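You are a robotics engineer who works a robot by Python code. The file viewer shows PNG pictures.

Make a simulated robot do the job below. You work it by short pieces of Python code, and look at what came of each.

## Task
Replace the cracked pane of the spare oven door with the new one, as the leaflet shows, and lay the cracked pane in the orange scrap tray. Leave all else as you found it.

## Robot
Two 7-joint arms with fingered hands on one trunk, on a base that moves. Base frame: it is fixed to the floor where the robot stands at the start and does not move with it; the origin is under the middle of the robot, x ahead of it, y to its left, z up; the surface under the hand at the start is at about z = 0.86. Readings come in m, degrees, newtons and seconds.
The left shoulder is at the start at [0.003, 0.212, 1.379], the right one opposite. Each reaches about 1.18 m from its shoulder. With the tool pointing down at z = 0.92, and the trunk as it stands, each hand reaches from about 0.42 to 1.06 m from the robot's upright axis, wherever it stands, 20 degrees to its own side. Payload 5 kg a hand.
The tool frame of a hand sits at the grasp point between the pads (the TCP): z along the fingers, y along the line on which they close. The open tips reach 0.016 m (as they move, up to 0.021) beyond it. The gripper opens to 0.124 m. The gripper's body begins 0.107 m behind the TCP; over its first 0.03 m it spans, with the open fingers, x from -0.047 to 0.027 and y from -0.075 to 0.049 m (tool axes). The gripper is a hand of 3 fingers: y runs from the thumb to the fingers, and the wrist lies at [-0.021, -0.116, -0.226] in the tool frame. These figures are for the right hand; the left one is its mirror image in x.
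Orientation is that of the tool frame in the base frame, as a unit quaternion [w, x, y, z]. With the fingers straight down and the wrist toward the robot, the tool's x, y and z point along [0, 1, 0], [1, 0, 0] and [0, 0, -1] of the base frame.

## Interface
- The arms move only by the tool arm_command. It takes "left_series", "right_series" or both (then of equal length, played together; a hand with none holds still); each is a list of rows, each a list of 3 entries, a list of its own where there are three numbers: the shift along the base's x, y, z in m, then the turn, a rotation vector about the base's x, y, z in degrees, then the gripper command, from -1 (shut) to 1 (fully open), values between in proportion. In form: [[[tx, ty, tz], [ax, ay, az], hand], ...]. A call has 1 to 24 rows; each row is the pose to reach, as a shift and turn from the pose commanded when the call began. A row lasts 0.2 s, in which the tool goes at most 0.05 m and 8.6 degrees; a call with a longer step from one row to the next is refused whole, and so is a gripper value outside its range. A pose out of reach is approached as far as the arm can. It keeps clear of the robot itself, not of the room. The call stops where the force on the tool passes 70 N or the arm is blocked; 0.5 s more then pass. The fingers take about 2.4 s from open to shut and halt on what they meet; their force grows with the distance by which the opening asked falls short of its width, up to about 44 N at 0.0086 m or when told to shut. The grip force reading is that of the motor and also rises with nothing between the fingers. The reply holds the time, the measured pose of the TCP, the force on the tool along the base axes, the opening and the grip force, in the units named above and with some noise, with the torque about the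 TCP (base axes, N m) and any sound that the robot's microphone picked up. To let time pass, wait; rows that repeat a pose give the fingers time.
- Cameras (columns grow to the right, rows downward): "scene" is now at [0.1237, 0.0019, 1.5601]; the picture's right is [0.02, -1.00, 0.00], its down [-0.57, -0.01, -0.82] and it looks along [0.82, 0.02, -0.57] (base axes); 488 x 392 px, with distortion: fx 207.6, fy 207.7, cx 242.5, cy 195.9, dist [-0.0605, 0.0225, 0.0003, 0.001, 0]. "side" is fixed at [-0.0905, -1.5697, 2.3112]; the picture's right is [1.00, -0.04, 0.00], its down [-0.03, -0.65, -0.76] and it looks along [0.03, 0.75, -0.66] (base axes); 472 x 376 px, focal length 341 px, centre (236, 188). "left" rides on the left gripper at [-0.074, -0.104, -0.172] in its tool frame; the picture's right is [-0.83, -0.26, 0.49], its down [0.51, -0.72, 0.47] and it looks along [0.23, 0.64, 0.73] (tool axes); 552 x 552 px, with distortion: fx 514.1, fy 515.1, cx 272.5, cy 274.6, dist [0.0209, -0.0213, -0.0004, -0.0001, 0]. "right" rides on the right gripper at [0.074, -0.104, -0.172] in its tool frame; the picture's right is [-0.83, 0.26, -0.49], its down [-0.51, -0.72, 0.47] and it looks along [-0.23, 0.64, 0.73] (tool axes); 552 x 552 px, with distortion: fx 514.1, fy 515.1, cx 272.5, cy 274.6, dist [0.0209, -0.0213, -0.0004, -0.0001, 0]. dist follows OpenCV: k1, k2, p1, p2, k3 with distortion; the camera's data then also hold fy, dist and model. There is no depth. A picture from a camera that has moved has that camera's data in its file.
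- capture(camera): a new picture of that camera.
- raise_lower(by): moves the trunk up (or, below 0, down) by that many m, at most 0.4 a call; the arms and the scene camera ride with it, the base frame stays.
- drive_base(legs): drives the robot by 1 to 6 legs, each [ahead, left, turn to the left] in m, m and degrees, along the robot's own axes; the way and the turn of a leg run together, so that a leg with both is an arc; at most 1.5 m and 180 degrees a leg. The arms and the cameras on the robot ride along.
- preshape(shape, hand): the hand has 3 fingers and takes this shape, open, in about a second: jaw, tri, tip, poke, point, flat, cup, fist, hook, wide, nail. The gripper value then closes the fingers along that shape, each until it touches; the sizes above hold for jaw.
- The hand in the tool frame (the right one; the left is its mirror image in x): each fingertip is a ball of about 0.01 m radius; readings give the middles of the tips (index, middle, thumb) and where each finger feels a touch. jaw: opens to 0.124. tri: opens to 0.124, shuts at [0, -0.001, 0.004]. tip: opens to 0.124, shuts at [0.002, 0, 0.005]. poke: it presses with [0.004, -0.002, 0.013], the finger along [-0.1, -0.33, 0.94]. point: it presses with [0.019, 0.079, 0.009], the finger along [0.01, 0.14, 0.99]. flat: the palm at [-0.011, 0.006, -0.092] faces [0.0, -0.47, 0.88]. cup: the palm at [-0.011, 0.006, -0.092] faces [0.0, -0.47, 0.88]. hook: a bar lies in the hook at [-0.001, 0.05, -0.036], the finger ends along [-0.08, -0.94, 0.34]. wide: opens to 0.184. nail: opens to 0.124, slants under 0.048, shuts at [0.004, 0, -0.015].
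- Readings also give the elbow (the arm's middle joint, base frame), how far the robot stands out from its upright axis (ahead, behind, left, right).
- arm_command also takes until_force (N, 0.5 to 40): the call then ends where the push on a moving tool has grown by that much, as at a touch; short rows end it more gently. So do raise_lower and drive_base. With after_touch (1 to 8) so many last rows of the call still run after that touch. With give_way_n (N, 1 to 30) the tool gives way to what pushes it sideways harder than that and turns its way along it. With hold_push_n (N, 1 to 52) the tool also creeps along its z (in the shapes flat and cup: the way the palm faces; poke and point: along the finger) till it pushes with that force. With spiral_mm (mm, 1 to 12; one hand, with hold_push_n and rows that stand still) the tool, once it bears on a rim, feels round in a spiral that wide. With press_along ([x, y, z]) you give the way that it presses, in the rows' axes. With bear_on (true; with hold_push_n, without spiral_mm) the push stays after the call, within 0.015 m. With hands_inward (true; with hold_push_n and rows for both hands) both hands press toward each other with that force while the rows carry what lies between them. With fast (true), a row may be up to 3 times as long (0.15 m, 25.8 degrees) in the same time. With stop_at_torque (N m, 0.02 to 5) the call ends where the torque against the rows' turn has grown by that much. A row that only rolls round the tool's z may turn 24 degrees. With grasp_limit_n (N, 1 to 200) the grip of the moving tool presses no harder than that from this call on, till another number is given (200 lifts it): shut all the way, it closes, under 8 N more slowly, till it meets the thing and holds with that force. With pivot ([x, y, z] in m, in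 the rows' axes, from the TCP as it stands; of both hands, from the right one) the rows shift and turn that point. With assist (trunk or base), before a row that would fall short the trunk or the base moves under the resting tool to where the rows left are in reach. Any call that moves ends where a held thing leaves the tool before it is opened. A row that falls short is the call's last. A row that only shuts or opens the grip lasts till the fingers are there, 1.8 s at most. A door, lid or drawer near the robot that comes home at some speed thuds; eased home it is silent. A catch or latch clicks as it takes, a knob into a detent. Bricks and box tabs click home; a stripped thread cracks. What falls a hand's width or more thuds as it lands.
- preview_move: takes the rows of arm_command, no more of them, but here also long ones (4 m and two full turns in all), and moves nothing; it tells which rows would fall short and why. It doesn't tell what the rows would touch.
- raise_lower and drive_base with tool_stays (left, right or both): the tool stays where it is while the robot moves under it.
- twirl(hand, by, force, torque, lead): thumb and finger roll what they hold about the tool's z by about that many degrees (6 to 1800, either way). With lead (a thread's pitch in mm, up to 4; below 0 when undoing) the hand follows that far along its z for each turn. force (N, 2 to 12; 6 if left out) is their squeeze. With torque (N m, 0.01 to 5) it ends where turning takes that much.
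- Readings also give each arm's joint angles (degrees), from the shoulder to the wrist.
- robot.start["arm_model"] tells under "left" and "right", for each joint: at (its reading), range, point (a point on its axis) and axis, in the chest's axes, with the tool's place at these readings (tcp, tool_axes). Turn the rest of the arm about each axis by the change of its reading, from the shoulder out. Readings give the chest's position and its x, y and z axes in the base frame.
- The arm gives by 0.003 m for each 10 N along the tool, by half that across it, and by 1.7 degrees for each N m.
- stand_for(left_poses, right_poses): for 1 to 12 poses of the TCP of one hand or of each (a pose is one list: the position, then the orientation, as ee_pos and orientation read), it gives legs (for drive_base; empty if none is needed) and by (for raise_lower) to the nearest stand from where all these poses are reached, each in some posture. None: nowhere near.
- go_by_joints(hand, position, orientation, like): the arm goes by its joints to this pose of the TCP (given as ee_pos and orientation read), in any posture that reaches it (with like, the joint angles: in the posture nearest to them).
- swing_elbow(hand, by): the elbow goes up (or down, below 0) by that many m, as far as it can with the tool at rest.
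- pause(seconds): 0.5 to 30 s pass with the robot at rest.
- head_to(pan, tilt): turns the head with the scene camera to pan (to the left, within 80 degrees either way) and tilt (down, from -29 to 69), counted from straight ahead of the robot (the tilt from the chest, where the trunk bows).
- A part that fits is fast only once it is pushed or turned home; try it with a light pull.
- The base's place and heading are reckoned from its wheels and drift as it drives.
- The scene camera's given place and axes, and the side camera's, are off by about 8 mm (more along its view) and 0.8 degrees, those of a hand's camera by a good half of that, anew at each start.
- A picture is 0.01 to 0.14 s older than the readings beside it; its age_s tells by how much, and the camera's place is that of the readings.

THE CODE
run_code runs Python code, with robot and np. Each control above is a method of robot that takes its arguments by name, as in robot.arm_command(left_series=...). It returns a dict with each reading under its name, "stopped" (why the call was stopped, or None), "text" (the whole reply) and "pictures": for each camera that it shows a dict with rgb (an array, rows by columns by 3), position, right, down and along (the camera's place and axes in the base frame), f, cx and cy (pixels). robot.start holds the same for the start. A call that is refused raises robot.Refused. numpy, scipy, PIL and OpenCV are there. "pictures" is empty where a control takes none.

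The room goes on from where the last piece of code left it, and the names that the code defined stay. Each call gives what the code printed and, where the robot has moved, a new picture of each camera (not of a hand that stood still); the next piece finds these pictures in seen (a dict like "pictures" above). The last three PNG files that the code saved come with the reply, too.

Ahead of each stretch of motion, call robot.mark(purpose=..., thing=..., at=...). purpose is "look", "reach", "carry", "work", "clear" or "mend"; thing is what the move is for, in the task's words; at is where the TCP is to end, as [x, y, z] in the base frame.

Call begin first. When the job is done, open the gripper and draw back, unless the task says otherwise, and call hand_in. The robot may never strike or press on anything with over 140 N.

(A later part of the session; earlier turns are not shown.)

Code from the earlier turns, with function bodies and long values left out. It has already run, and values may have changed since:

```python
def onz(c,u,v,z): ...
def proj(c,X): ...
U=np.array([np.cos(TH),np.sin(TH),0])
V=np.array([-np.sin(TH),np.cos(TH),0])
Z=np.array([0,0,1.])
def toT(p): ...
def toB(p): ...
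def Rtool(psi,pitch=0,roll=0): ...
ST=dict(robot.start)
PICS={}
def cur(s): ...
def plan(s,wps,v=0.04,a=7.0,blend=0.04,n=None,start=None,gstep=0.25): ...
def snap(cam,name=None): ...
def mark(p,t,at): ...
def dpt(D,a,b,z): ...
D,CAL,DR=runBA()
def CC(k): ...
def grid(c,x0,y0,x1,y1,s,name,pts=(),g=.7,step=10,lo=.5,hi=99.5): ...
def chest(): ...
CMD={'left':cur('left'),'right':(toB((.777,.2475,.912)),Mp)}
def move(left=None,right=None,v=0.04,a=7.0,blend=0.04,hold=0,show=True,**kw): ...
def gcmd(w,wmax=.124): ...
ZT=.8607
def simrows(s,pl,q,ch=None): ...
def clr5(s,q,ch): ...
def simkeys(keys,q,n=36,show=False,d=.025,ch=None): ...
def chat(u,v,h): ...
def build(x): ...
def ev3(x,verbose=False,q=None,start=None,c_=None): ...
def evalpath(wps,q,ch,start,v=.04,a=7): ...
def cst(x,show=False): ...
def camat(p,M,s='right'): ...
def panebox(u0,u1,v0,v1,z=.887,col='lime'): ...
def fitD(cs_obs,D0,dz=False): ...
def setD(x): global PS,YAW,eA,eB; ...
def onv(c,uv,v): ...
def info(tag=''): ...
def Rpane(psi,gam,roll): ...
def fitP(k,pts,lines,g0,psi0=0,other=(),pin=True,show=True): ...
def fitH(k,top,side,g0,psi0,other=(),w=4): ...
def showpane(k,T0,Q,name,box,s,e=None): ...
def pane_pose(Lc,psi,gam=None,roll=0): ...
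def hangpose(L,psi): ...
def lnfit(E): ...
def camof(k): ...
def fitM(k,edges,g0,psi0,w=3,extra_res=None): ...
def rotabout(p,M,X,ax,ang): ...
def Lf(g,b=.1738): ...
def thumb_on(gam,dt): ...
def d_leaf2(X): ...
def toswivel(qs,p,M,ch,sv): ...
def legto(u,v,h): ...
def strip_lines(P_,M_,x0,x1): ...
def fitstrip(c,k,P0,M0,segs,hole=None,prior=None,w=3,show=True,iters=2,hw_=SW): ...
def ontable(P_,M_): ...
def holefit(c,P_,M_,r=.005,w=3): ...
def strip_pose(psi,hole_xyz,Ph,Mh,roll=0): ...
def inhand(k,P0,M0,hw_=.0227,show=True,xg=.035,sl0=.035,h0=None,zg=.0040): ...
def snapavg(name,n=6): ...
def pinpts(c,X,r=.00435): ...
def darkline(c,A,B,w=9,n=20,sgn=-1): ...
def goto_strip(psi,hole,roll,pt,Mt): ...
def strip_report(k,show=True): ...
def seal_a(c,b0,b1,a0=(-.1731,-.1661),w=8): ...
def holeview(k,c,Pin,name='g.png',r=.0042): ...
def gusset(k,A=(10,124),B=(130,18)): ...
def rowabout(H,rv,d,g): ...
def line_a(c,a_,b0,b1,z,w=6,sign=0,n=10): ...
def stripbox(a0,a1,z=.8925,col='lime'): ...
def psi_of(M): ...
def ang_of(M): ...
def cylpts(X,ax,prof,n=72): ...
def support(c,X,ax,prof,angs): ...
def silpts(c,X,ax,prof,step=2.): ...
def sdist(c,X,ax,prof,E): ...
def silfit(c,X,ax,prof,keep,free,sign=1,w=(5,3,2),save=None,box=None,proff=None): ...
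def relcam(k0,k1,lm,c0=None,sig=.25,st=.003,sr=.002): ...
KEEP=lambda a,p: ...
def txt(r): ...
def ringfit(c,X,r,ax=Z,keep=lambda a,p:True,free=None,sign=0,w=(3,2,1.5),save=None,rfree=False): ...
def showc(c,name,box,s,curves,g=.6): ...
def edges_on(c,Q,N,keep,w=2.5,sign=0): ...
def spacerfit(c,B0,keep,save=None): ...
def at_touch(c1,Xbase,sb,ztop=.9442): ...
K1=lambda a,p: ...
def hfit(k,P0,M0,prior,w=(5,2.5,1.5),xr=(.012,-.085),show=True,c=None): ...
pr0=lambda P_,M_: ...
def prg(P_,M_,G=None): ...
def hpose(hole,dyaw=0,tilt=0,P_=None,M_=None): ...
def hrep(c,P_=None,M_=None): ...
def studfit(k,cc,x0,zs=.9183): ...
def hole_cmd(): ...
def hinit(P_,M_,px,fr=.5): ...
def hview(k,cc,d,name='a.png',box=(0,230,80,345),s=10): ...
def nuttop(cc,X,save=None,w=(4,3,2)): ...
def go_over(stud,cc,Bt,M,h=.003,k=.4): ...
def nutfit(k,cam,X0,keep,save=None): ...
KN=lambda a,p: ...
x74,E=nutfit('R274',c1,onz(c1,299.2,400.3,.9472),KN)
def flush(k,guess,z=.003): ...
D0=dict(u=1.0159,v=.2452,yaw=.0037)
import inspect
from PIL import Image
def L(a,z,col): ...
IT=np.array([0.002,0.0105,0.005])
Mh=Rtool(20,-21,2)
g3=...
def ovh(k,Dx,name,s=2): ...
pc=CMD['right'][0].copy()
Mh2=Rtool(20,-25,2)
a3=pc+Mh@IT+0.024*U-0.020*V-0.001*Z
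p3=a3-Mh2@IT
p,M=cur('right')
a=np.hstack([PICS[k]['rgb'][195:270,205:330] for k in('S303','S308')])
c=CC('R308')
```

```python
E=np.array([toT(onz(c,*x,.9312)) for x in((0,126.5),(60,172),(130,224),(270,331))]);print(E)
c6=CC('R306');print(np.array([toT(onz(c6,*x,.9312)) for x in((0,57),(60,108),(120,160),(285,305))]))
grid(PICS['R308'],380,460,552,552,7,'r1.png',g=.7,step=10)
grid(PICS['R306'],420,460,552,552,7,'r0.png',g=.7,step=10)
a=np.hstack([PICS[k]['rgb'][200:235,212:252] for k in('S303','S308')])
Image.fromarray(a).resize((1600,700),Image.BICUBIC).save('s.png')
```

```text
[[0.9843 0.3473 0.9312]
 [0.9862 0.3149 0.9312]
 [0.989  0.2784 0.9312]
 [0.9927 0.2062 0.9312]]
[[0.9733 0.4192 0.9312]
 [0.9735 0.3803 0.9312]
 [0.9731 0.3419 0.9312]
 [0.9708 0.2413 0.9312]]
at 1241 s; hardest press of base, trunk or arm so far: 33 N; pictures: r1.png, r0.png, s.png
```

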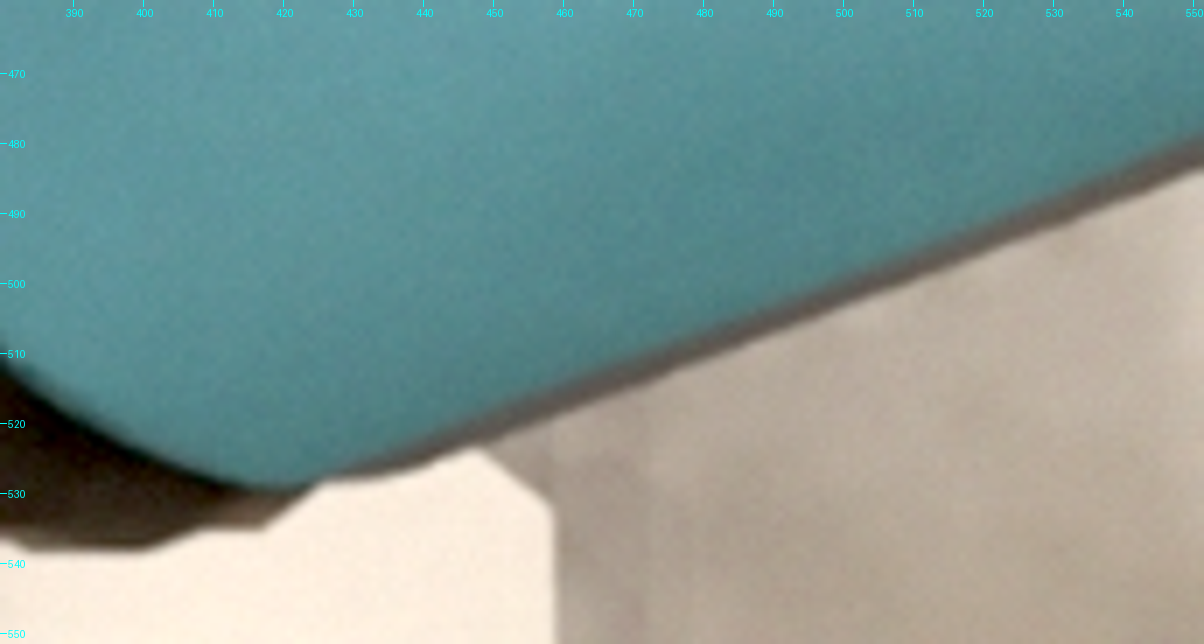

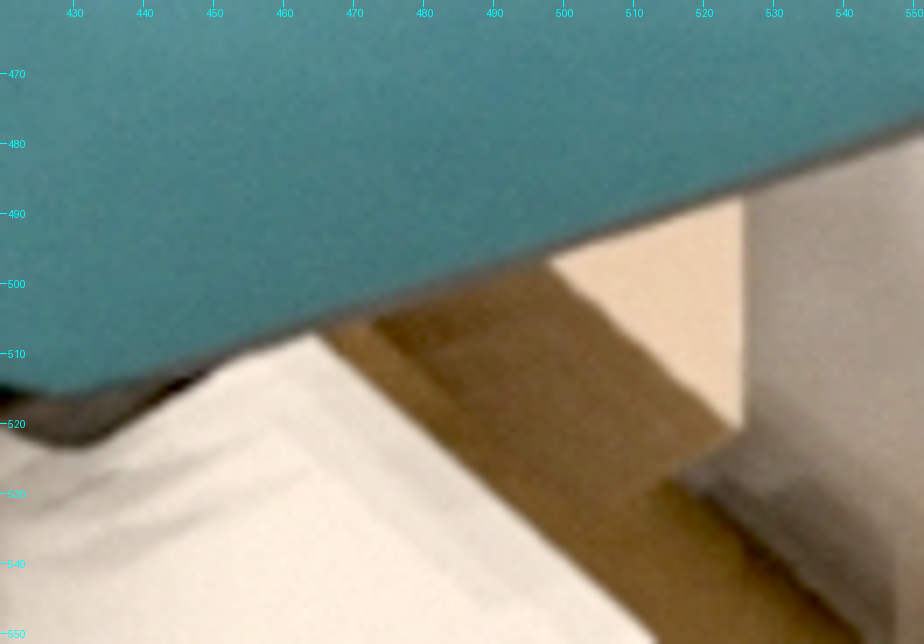

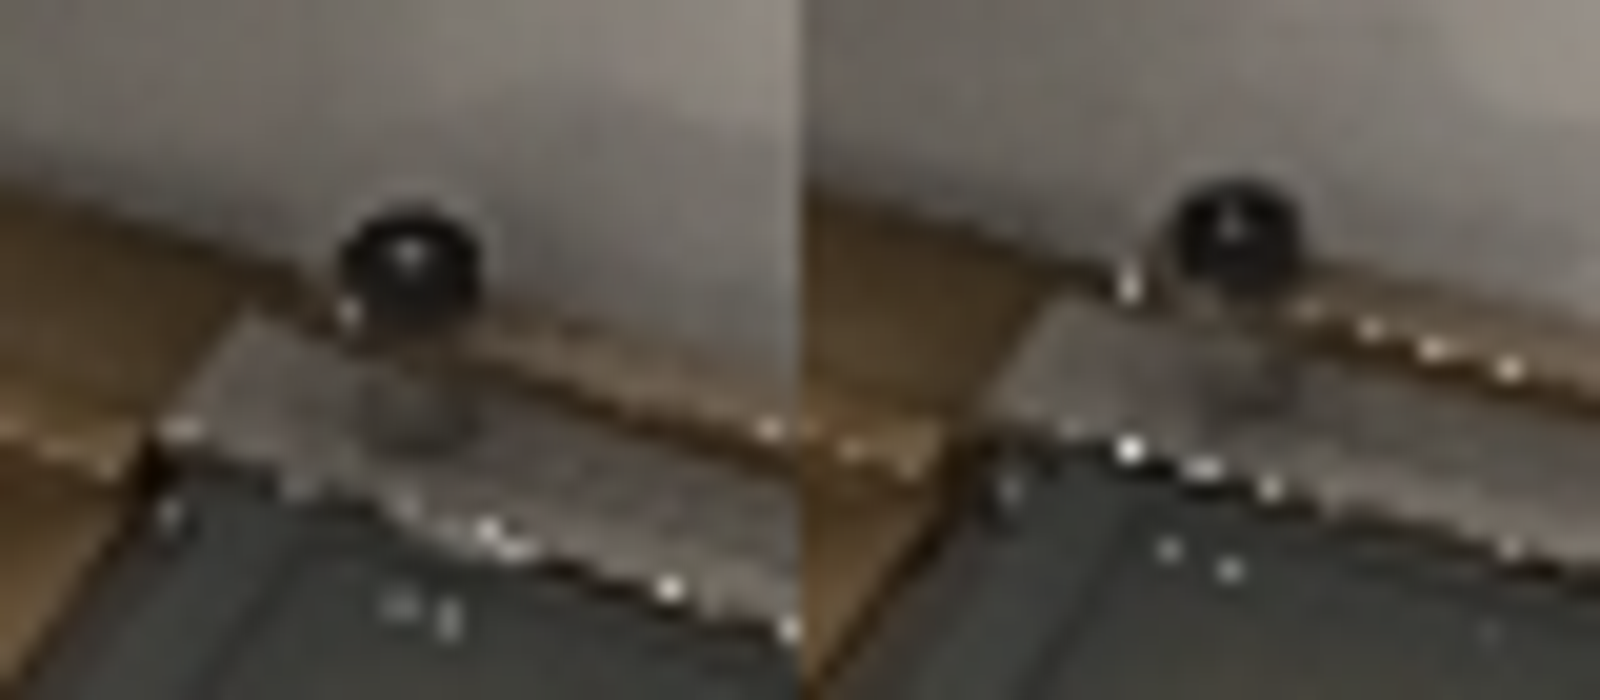

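```python
print('corner',toT(onz(c,458.5,531.5,.8923)),'old',toT(dpt(D,.018,-.195,.8923)))
print('handle end before',toT(onz(c6,525.5,520.5,.9312)),toT(dpt(D,-.011,-.165,.9312)))
for k,x in(('S303',(212+410/20-.5,200+252/20-.5)),('S308',(212+432/20-.5,200+225/20-.5))):
    cs=camof(k);print(k,toT(onz(cs,*x,.9442)))
print(toT(dpt(D,0,.14,.9442)))
print([k for k in PICS][:20])
s0=robot.start['pictures']['scene']
Image.fromarray(s0['rgb']).resize((1464,1176),Image.BICUBIC).save('s0.png')
```

```text
corner [1.0259 0.0842 0.8923] old [0.9969 0.0822 0.8923]
handle end before [0.9656 0.1111 0.9312] [0.9683 0.1126 0.9312]
S303 [0.9831 0.4157 0.9442]
S308 [0.9934 0.4152 0.9442]
[0.9833 0.4174 0.9442]
['L1', 'R1', 'S1', 'L2', 'R2', 'R3', 'L3', 'L4', 'R4', 'S4', 'R0', 'L0', 'L5', 'R5', 'R6', 'L7', 'L8', 'R9', 'L9', 'R10']
at 1241 s; hardest press of base, trunk or arm so far: 33 N; pictures: s0.png
```

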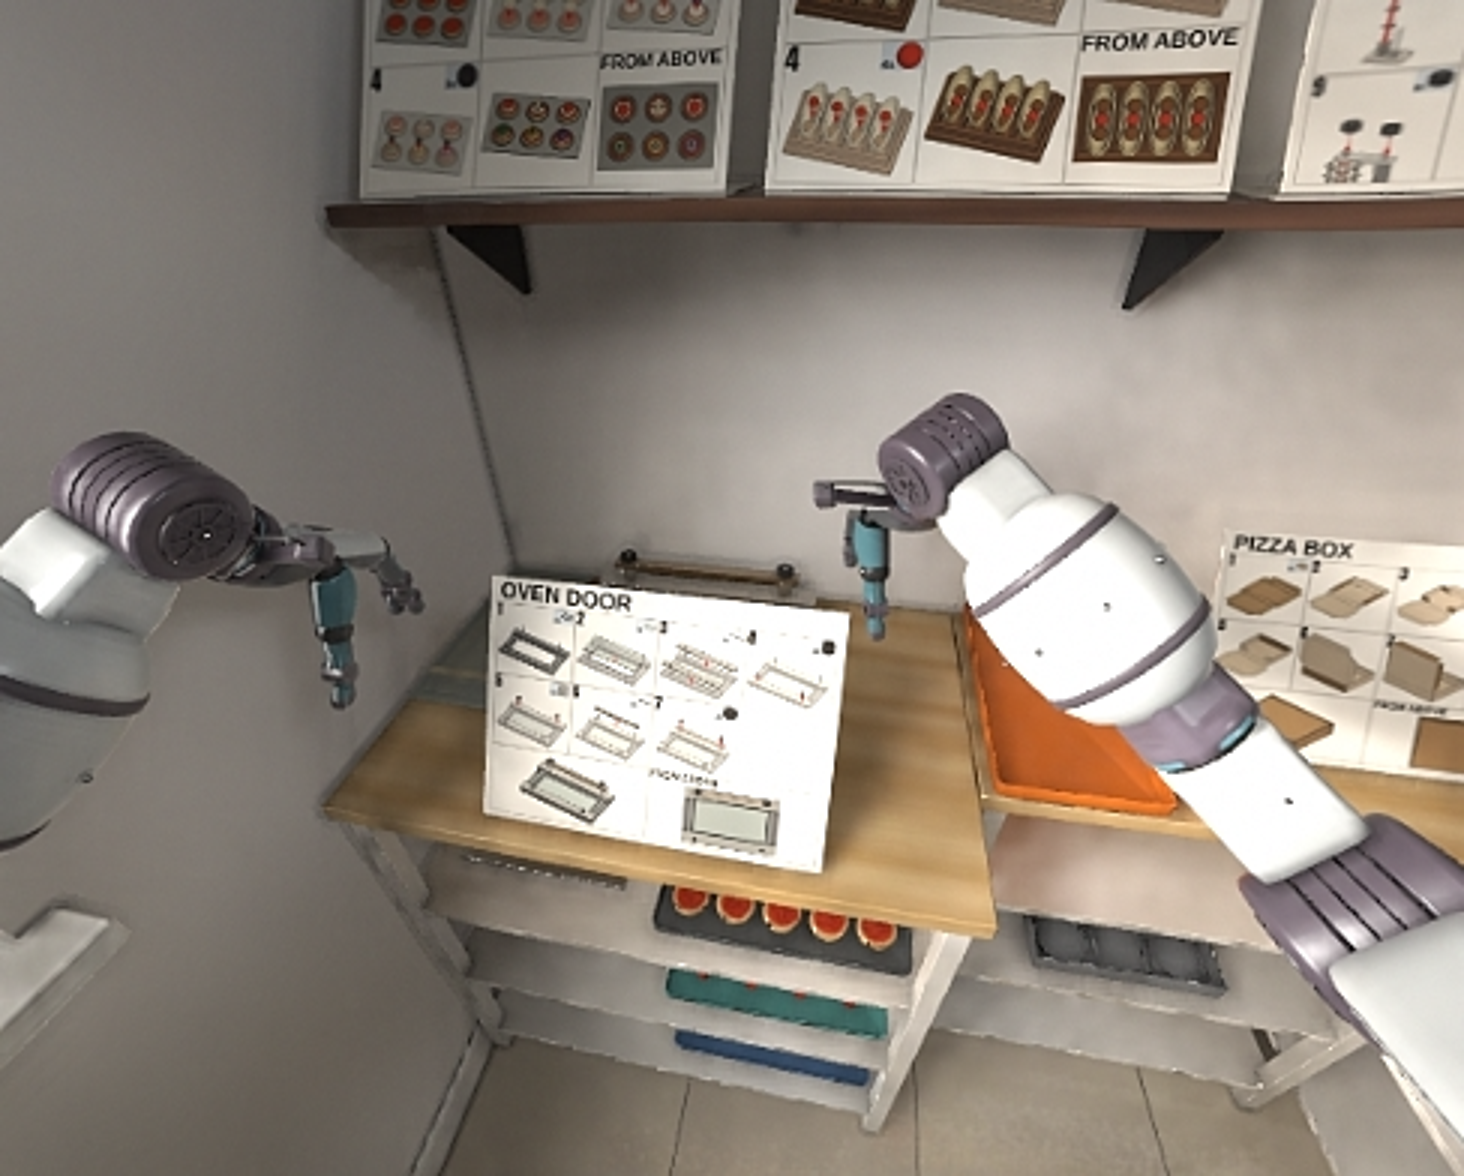

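```python
D_old=dict(D);D=dict(D);D.update(u=1.000,v=0.2765,yaw=0.052)
for x in((628/3-.33,553/3-.33),(787/3-.33,569/3-.33)): print(toT(onz(s0,*x,.9442)))
q=np.array(ST['right_joint angles']);pc,Mc=CMD['right']
w1=pc-0.022*U+0.008*Z;w2=toB((0.945,0.165,0.99));w3=toB((0.92,0.06,1.05));w4=toB((0.89,-0.06,1.08))
W=[(w1,Rtool(20,-22,2),g3),(w2,Rtool(18,-14,1),gcmd(.03)),(w3,Rtool(14,-8,0),gcmd(.08)),(w4,Rtool(10,-5,0),1)]
print(evalpath(W,q,chest(),CMD['right'],v=.025))
print(clr5('right',simrows('right',plan('right',W,v=.025,a=7,start=CMD['right']),q,chest())[-1],chest()))
```

```text
[1.0697 0.4026 0.9442]
[1.072  0.1012 0.9442]
(15, {'leaf': (0.032, 'fore'), 'rear': (0.037, 'finger')}, 15, [85, 76, -89, 129, 40, -69, 76], 93)
{'leaf': (0.111, 'cam'), 'rear': (0.111, 'finger'), 'left': (0.621, 'cam'), 'shelf': (0.118, 'fore'), 'table': (0.252, 'palm'), 'sill': (0.739, 'cam'), 'body': (0.267, 'upper'), 'self': (0.151, 'cam'), 'piz': (0.286, 'fore')}
at 1241 s; hardest press of base, trunk or arm so far: 33 N; pictures: none, as the robot has not moved
```

```python
PICS['S0']=s0
grid(s0,150,170,340,230,8,'a.png',g=.8,step=10)
grid(PICS['S308'],185,190,400,280,7,'b.png',g=.8,step=10)
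```

```text
at 1241 s; hardest press of base, trunk or arm so far: 33 N; pictures: a.png, b.png
```

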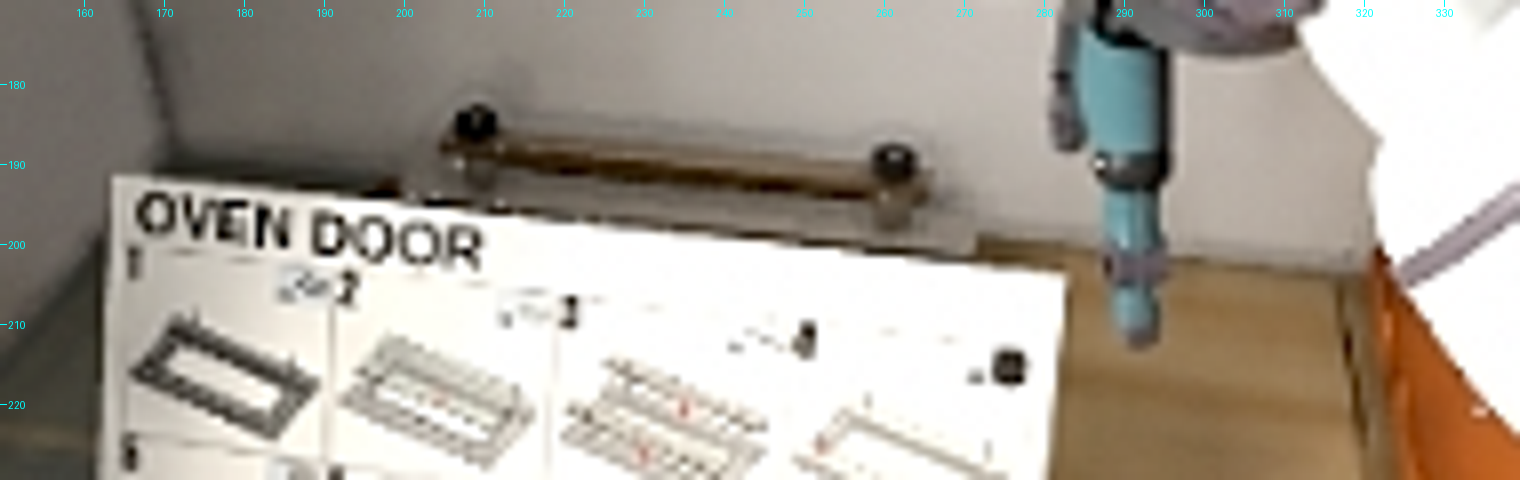

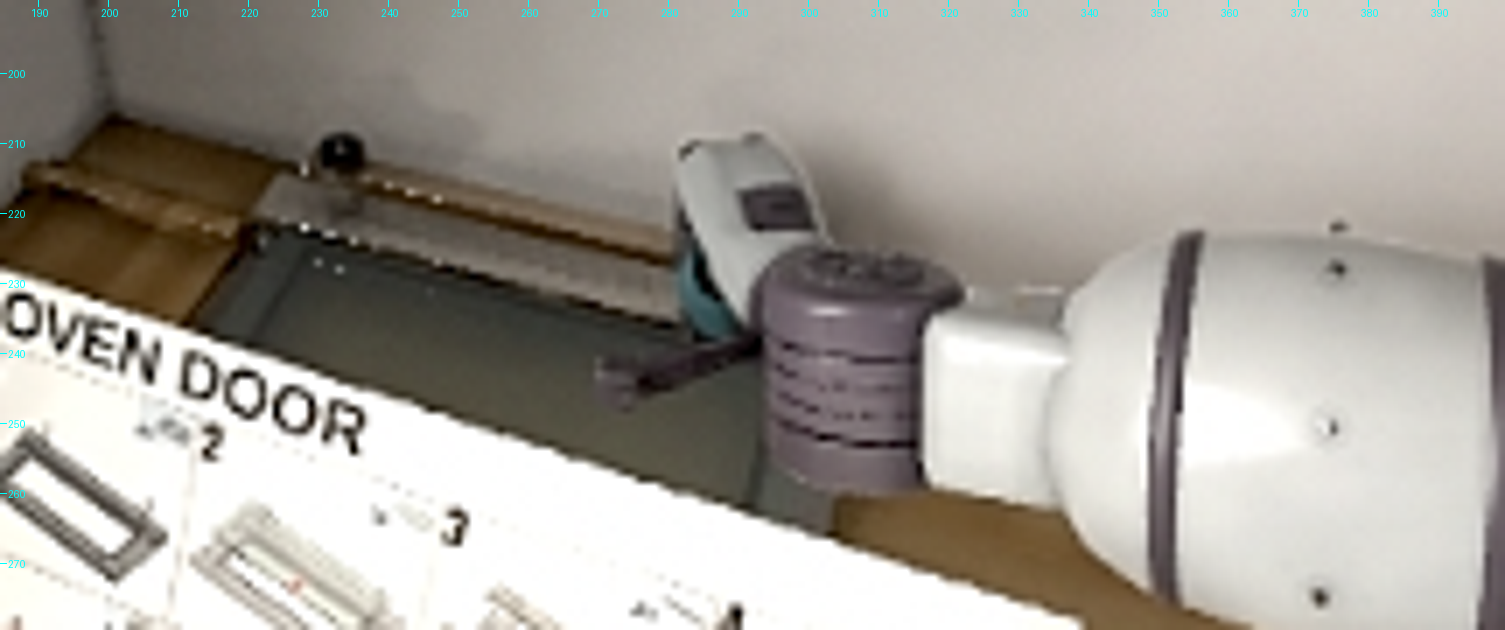

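```python
c0=camof('S0');c1=camof('S308')
print('start nuts',toT(onz(c0,209,184,.9442)),toT(onz(c0,261.2,188.7,.9442)))
print('start table RR',toT(onz(c0,316.5,204,ZT)),'wall corner',toT(onz(c0,171,189,ZT)))
print('start leaflet top',toT(onz(c0,163.5,191.3,1.137)),toT(onz(c0,282.7,203.7,1.137)))
print('now nut',toT(onz(c1,233.1,210.7,.9442)),'corner',toT(onz(c1,200.5,205.7,ZT)))
c2=camof('S300')
print('now leaflet top',toT(onz(c2,455/2.5-.3,570/2.5-.3,1.137)),toT(onz(c2,849/2.5-.3,698/2.5-.3,1.137)))
print('now table right edge',toT(onz(c2,944/2.5-.3,660/2.5-.3,ZT)),toT(onz(c2,972/2.5-.3,960/2.5-.3,ZT)))
print('start table right edge',toT(onz(c0,955/3-.33,650/3-.33,ZT)),toT(onz(c0,994/3-.33,925/3-.33,ZT)))
```

```text
start nuts [1.0171 0.3869 0.9442] [1.021  0.1076 0.9442]
start table RR [ 1.0531 -0.1857  0.8607] wall corner [1.0494 0.645  0.8607]
start leaflet top [0.6581 0.41   1.137 ] [0.661  0.0036 1.137 ]
now nut [0.9937 0.4154 0.9442] corner [1.0545 0.6383 0.8607]
now leaflet top [0.6674 0.4082 1.137 ] [0.6681 0.0023 1.137 ]
now table right edge [ 1.005  -0.1915  0.8607] [ 0.6205 -0.1861  0.8607]
start table right edge [ 0.9531 -0.1843  0.8607] [ 0.5018 -0.1857  0.8607]
at 1241 s; hardest press of base, trunk or arm so far: 33 N; pictures: none, as the robot has not moved
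```

```python
pc,Mc=CMD['right']
p4=pc+0.011*U-0.002*V
print(evalpath([(p4,Mc,g3)],q,chest(),CMD['right']))
mark('work','spare oven door',p4)
r=move(right=[(p4,Mc,g3)],v=.005,a=3,until_force=15)
c=snap('right','R309')
if not r['stopped']:
    pc=CMD['right'][0]
    w1=pc-0.028*U+0.010*Z;w2=toB((0.948,0.16,0.99));w3=toB((0.93,0.06,1.04));w4=toB((0.91,-0.05,1.06))
    W=[(w1,Rtool(20,-22,2),g3),(w2,Rtool(17,-14,1),gcmd(.03)),(w3,Rtool(12,-8,0),gcmd(.08)),(w4,Rtool(6,-5,0),1)]
    print(evalpath(W,np.array(ST['right_joint angles']),chest(),CMD['right'],v=.022))
    mark('clear','spare oven door',w4)
    r=move(right=W,v=.022,a=5,blend=.02,hold=2)
c=snap('right','R310'); s_=snap('scene','S310')
grid(PICS['S310'],150,180,400,330,6,'b.png',g=.8,step=10)
```

```text
(2, {'leaf': (0.05, 'fore'), 'rear': (0.015, 'finger')}, 42, [70, 46, -93, 101, -1, -56, 95], 91)
t 1242.2 stopped: None {}
  right T [0.9936 0.1748 0.9199] F [-10.1   3.8   3. ] w 0.0039 gf 0.1 q [70.8, 46.0, -93.6, 102.4, -0.4, -56.3, 94.8] elb [ 0.731 -0.333  1.218]
  extra {'hardest press of base, trunk or arm so far': '33 N'}
(16, {'leaf': (0.036, 'fore'), 'rear': (0.025, 'finger')}, 18, [84, 72, -90, 126, 38, -71, 80], 93)
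t 1246.3 stopped: None {}
  right T [ 0.908  -0.0482  1.0635] F [ 0.7 -0.1  0.6] w 0.099 gf 0.0 q [83.8, 72.0, -89.3, 126.6, 38.2, -72.5, 80.5] elb [ 0.644 -0.5    1.34 ]
  extra {'left_mean force': [-0.38, 0.05, 0.04], 'right_mean force': [-0.15, -0.14, -0.26], 'hardest press of base, trunk or arm so far': '33 N'}
at 1246 s; hardest press of base, trunk or arm so far: 33 N; pictures: scene, right, side, b.png
```

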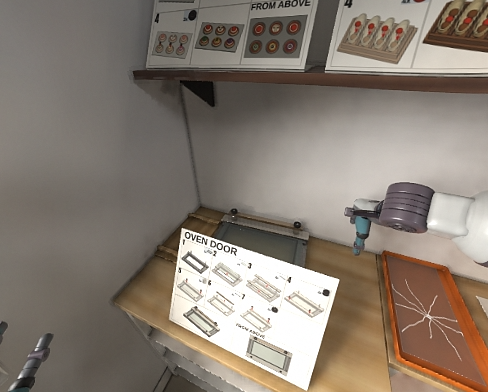

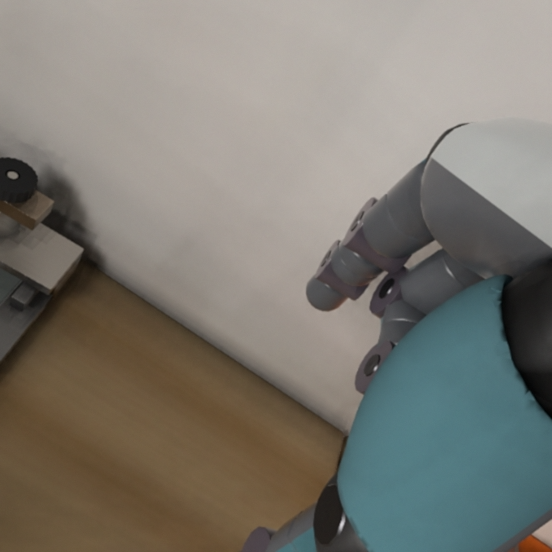

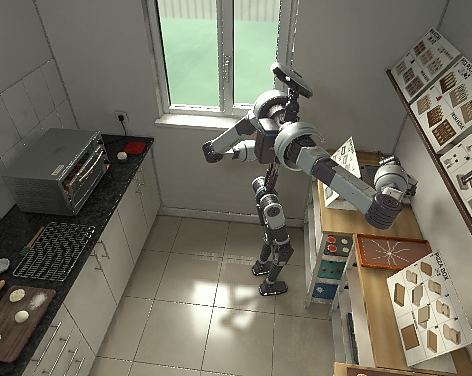

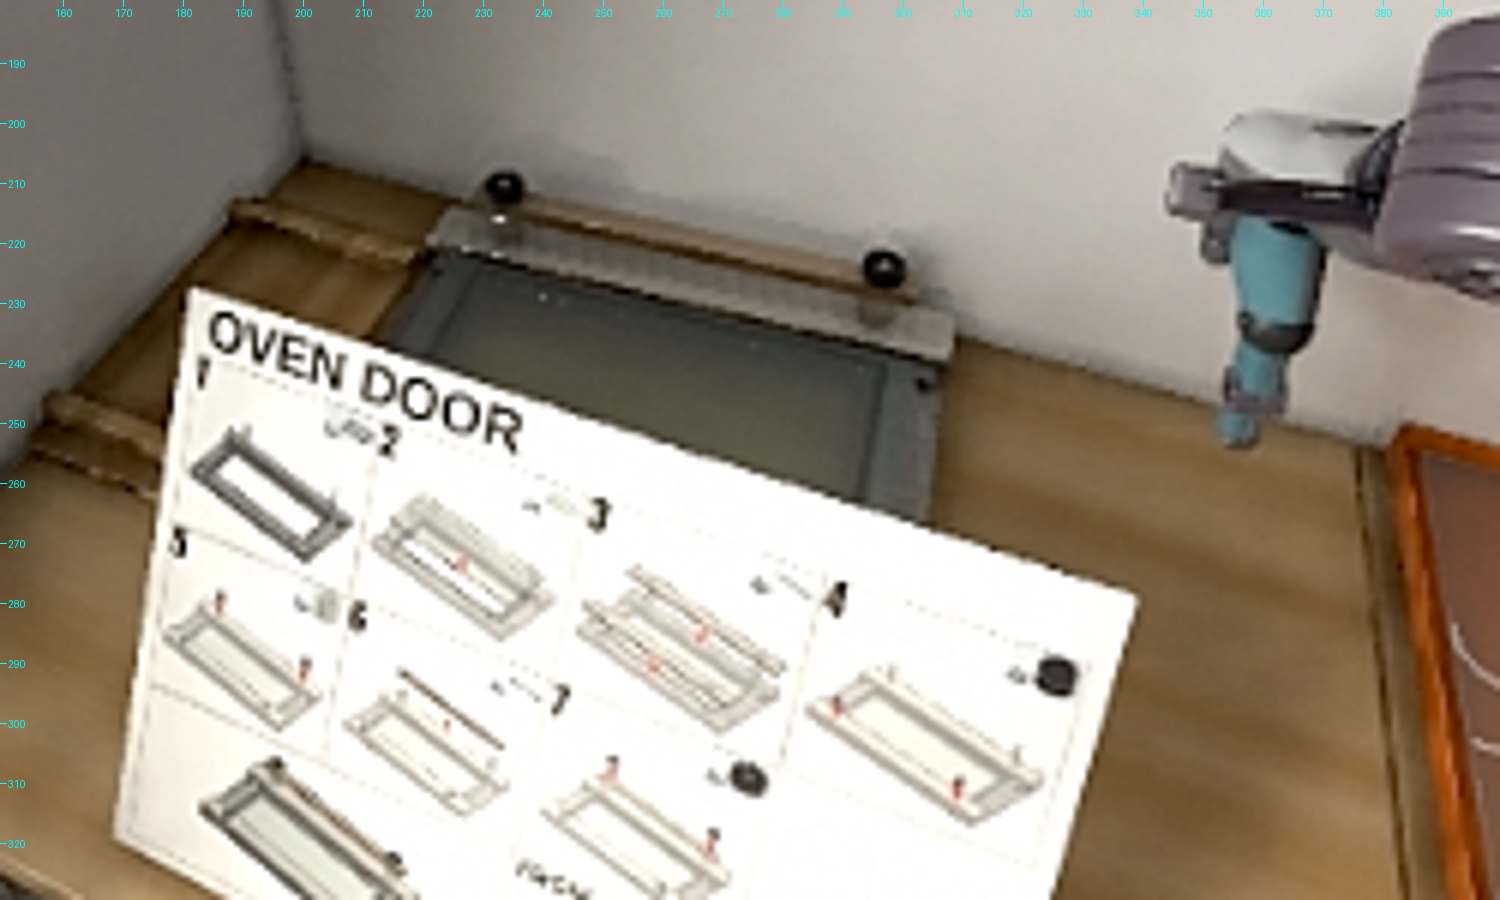

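```python
c1=camof('S310')
nl=toT(onz(c1,233.4,210.2,.9442));nr=toT(onz(c1,296.6,223.4,.9442));m=(nl+nr)/2;yaw=np.arctan2(nr[0]-nl[0],nl[1]-nr[1])
ctr=m[:2]-0.1*np.array([np.cos(yaw),np.sin(yaw)])
print(nl,nr,np.degrees(yaw),'centre shift',ctr-np.array([D0['u']-.1,D0['v']]),np.linalg.norm(ctr-np.array([D0['u']-.1,D0['v']])))
d_=snap('side','D310')
grid(d_,300,120,450,290,7,'d.png',g=.8,step=10)
grid(PICS['S310'],360,230,488,392,6,'t.png',g=.8,step=10)
grid(PICS['R310'],0,130,140,380,5,'r.png',g=.7,step=20)
```

```text
[0.9977 0.415  0.9442] [1.0197 0.1375 0.9442] 4.541343314325245 centre shift [-0.0069  0.0231] 0.024151099425858854
at 1247 s; hardest press of base, trunk or arm so far: 33 N; pictures: d.png, t.png, r.png
```

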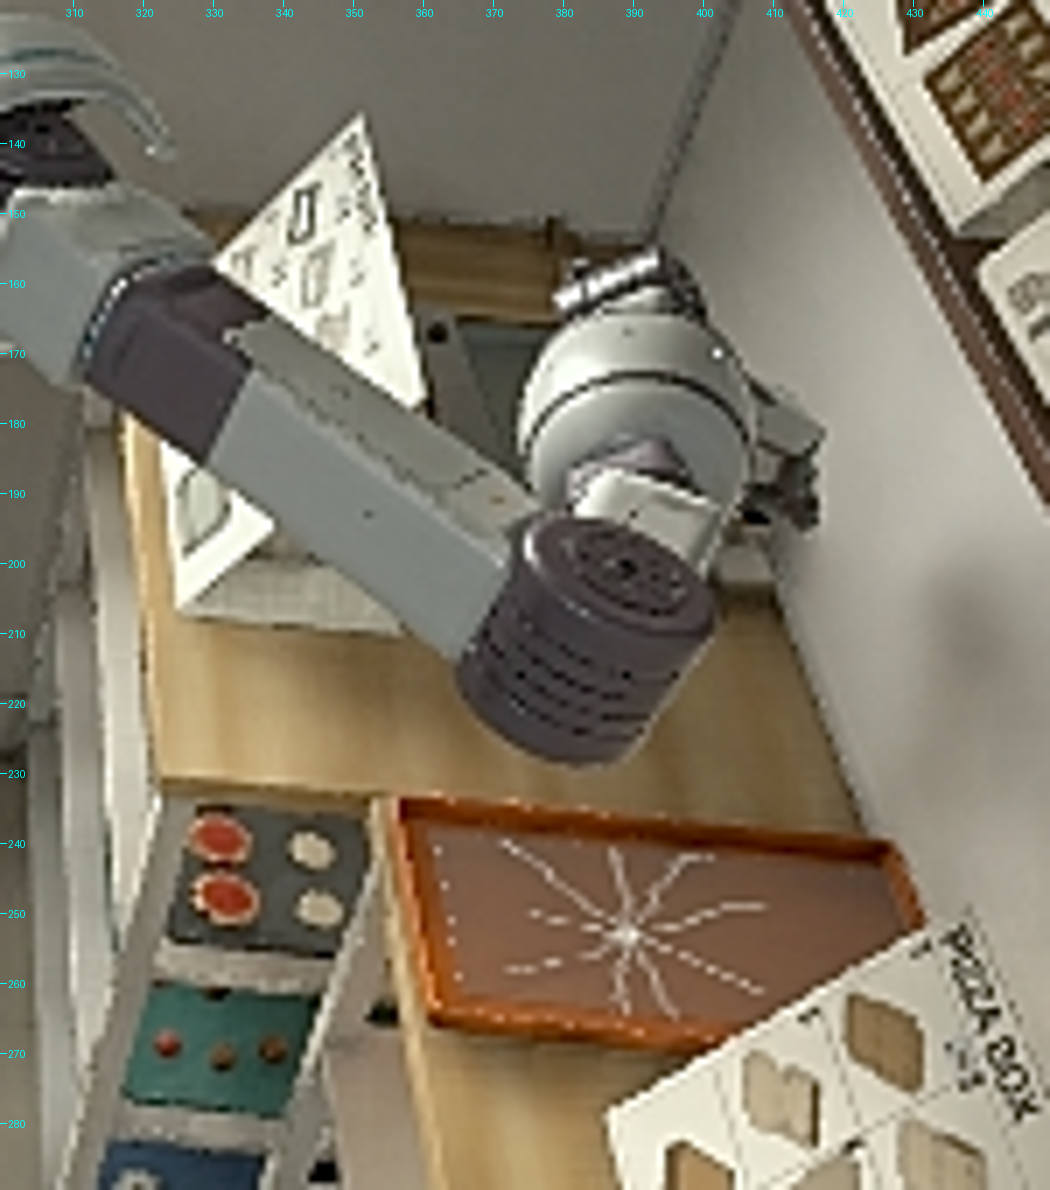

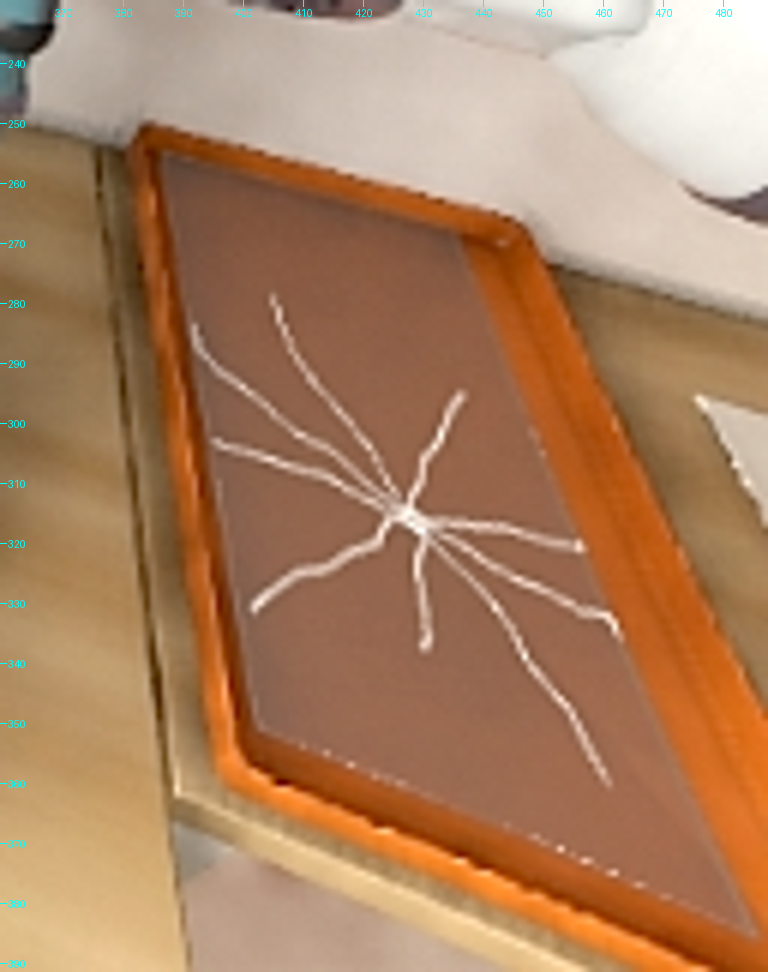

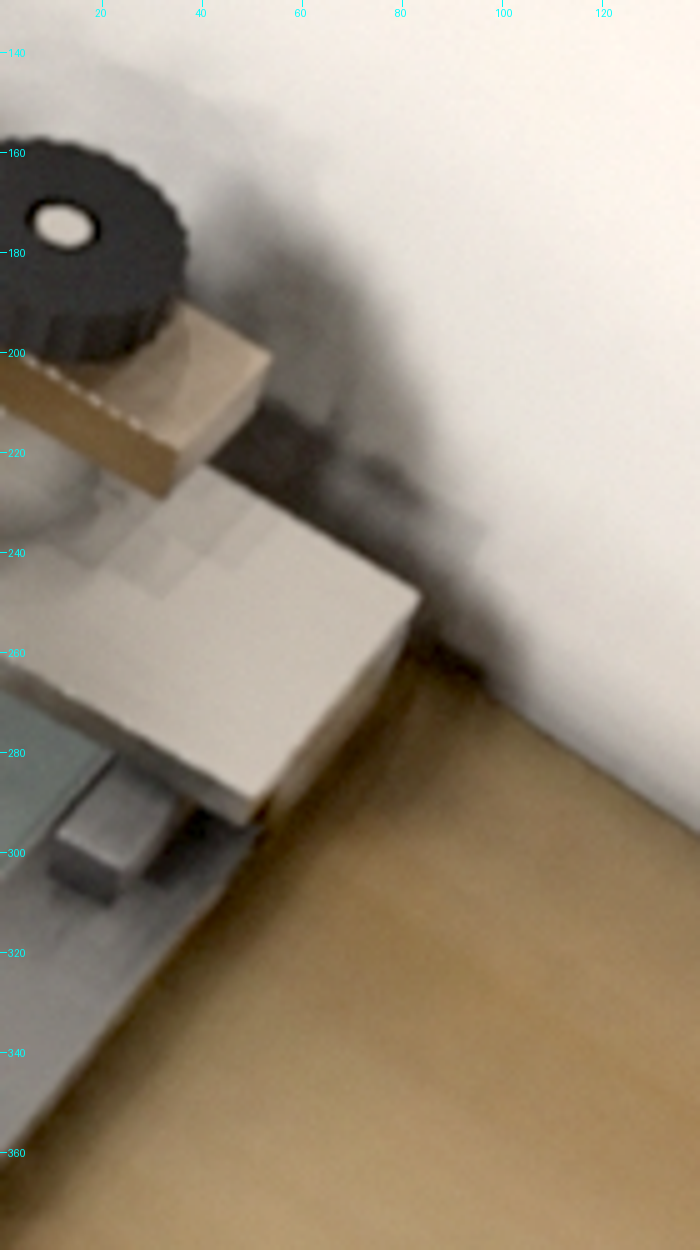

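Request:
hand_in()

```text
Handed in.
```

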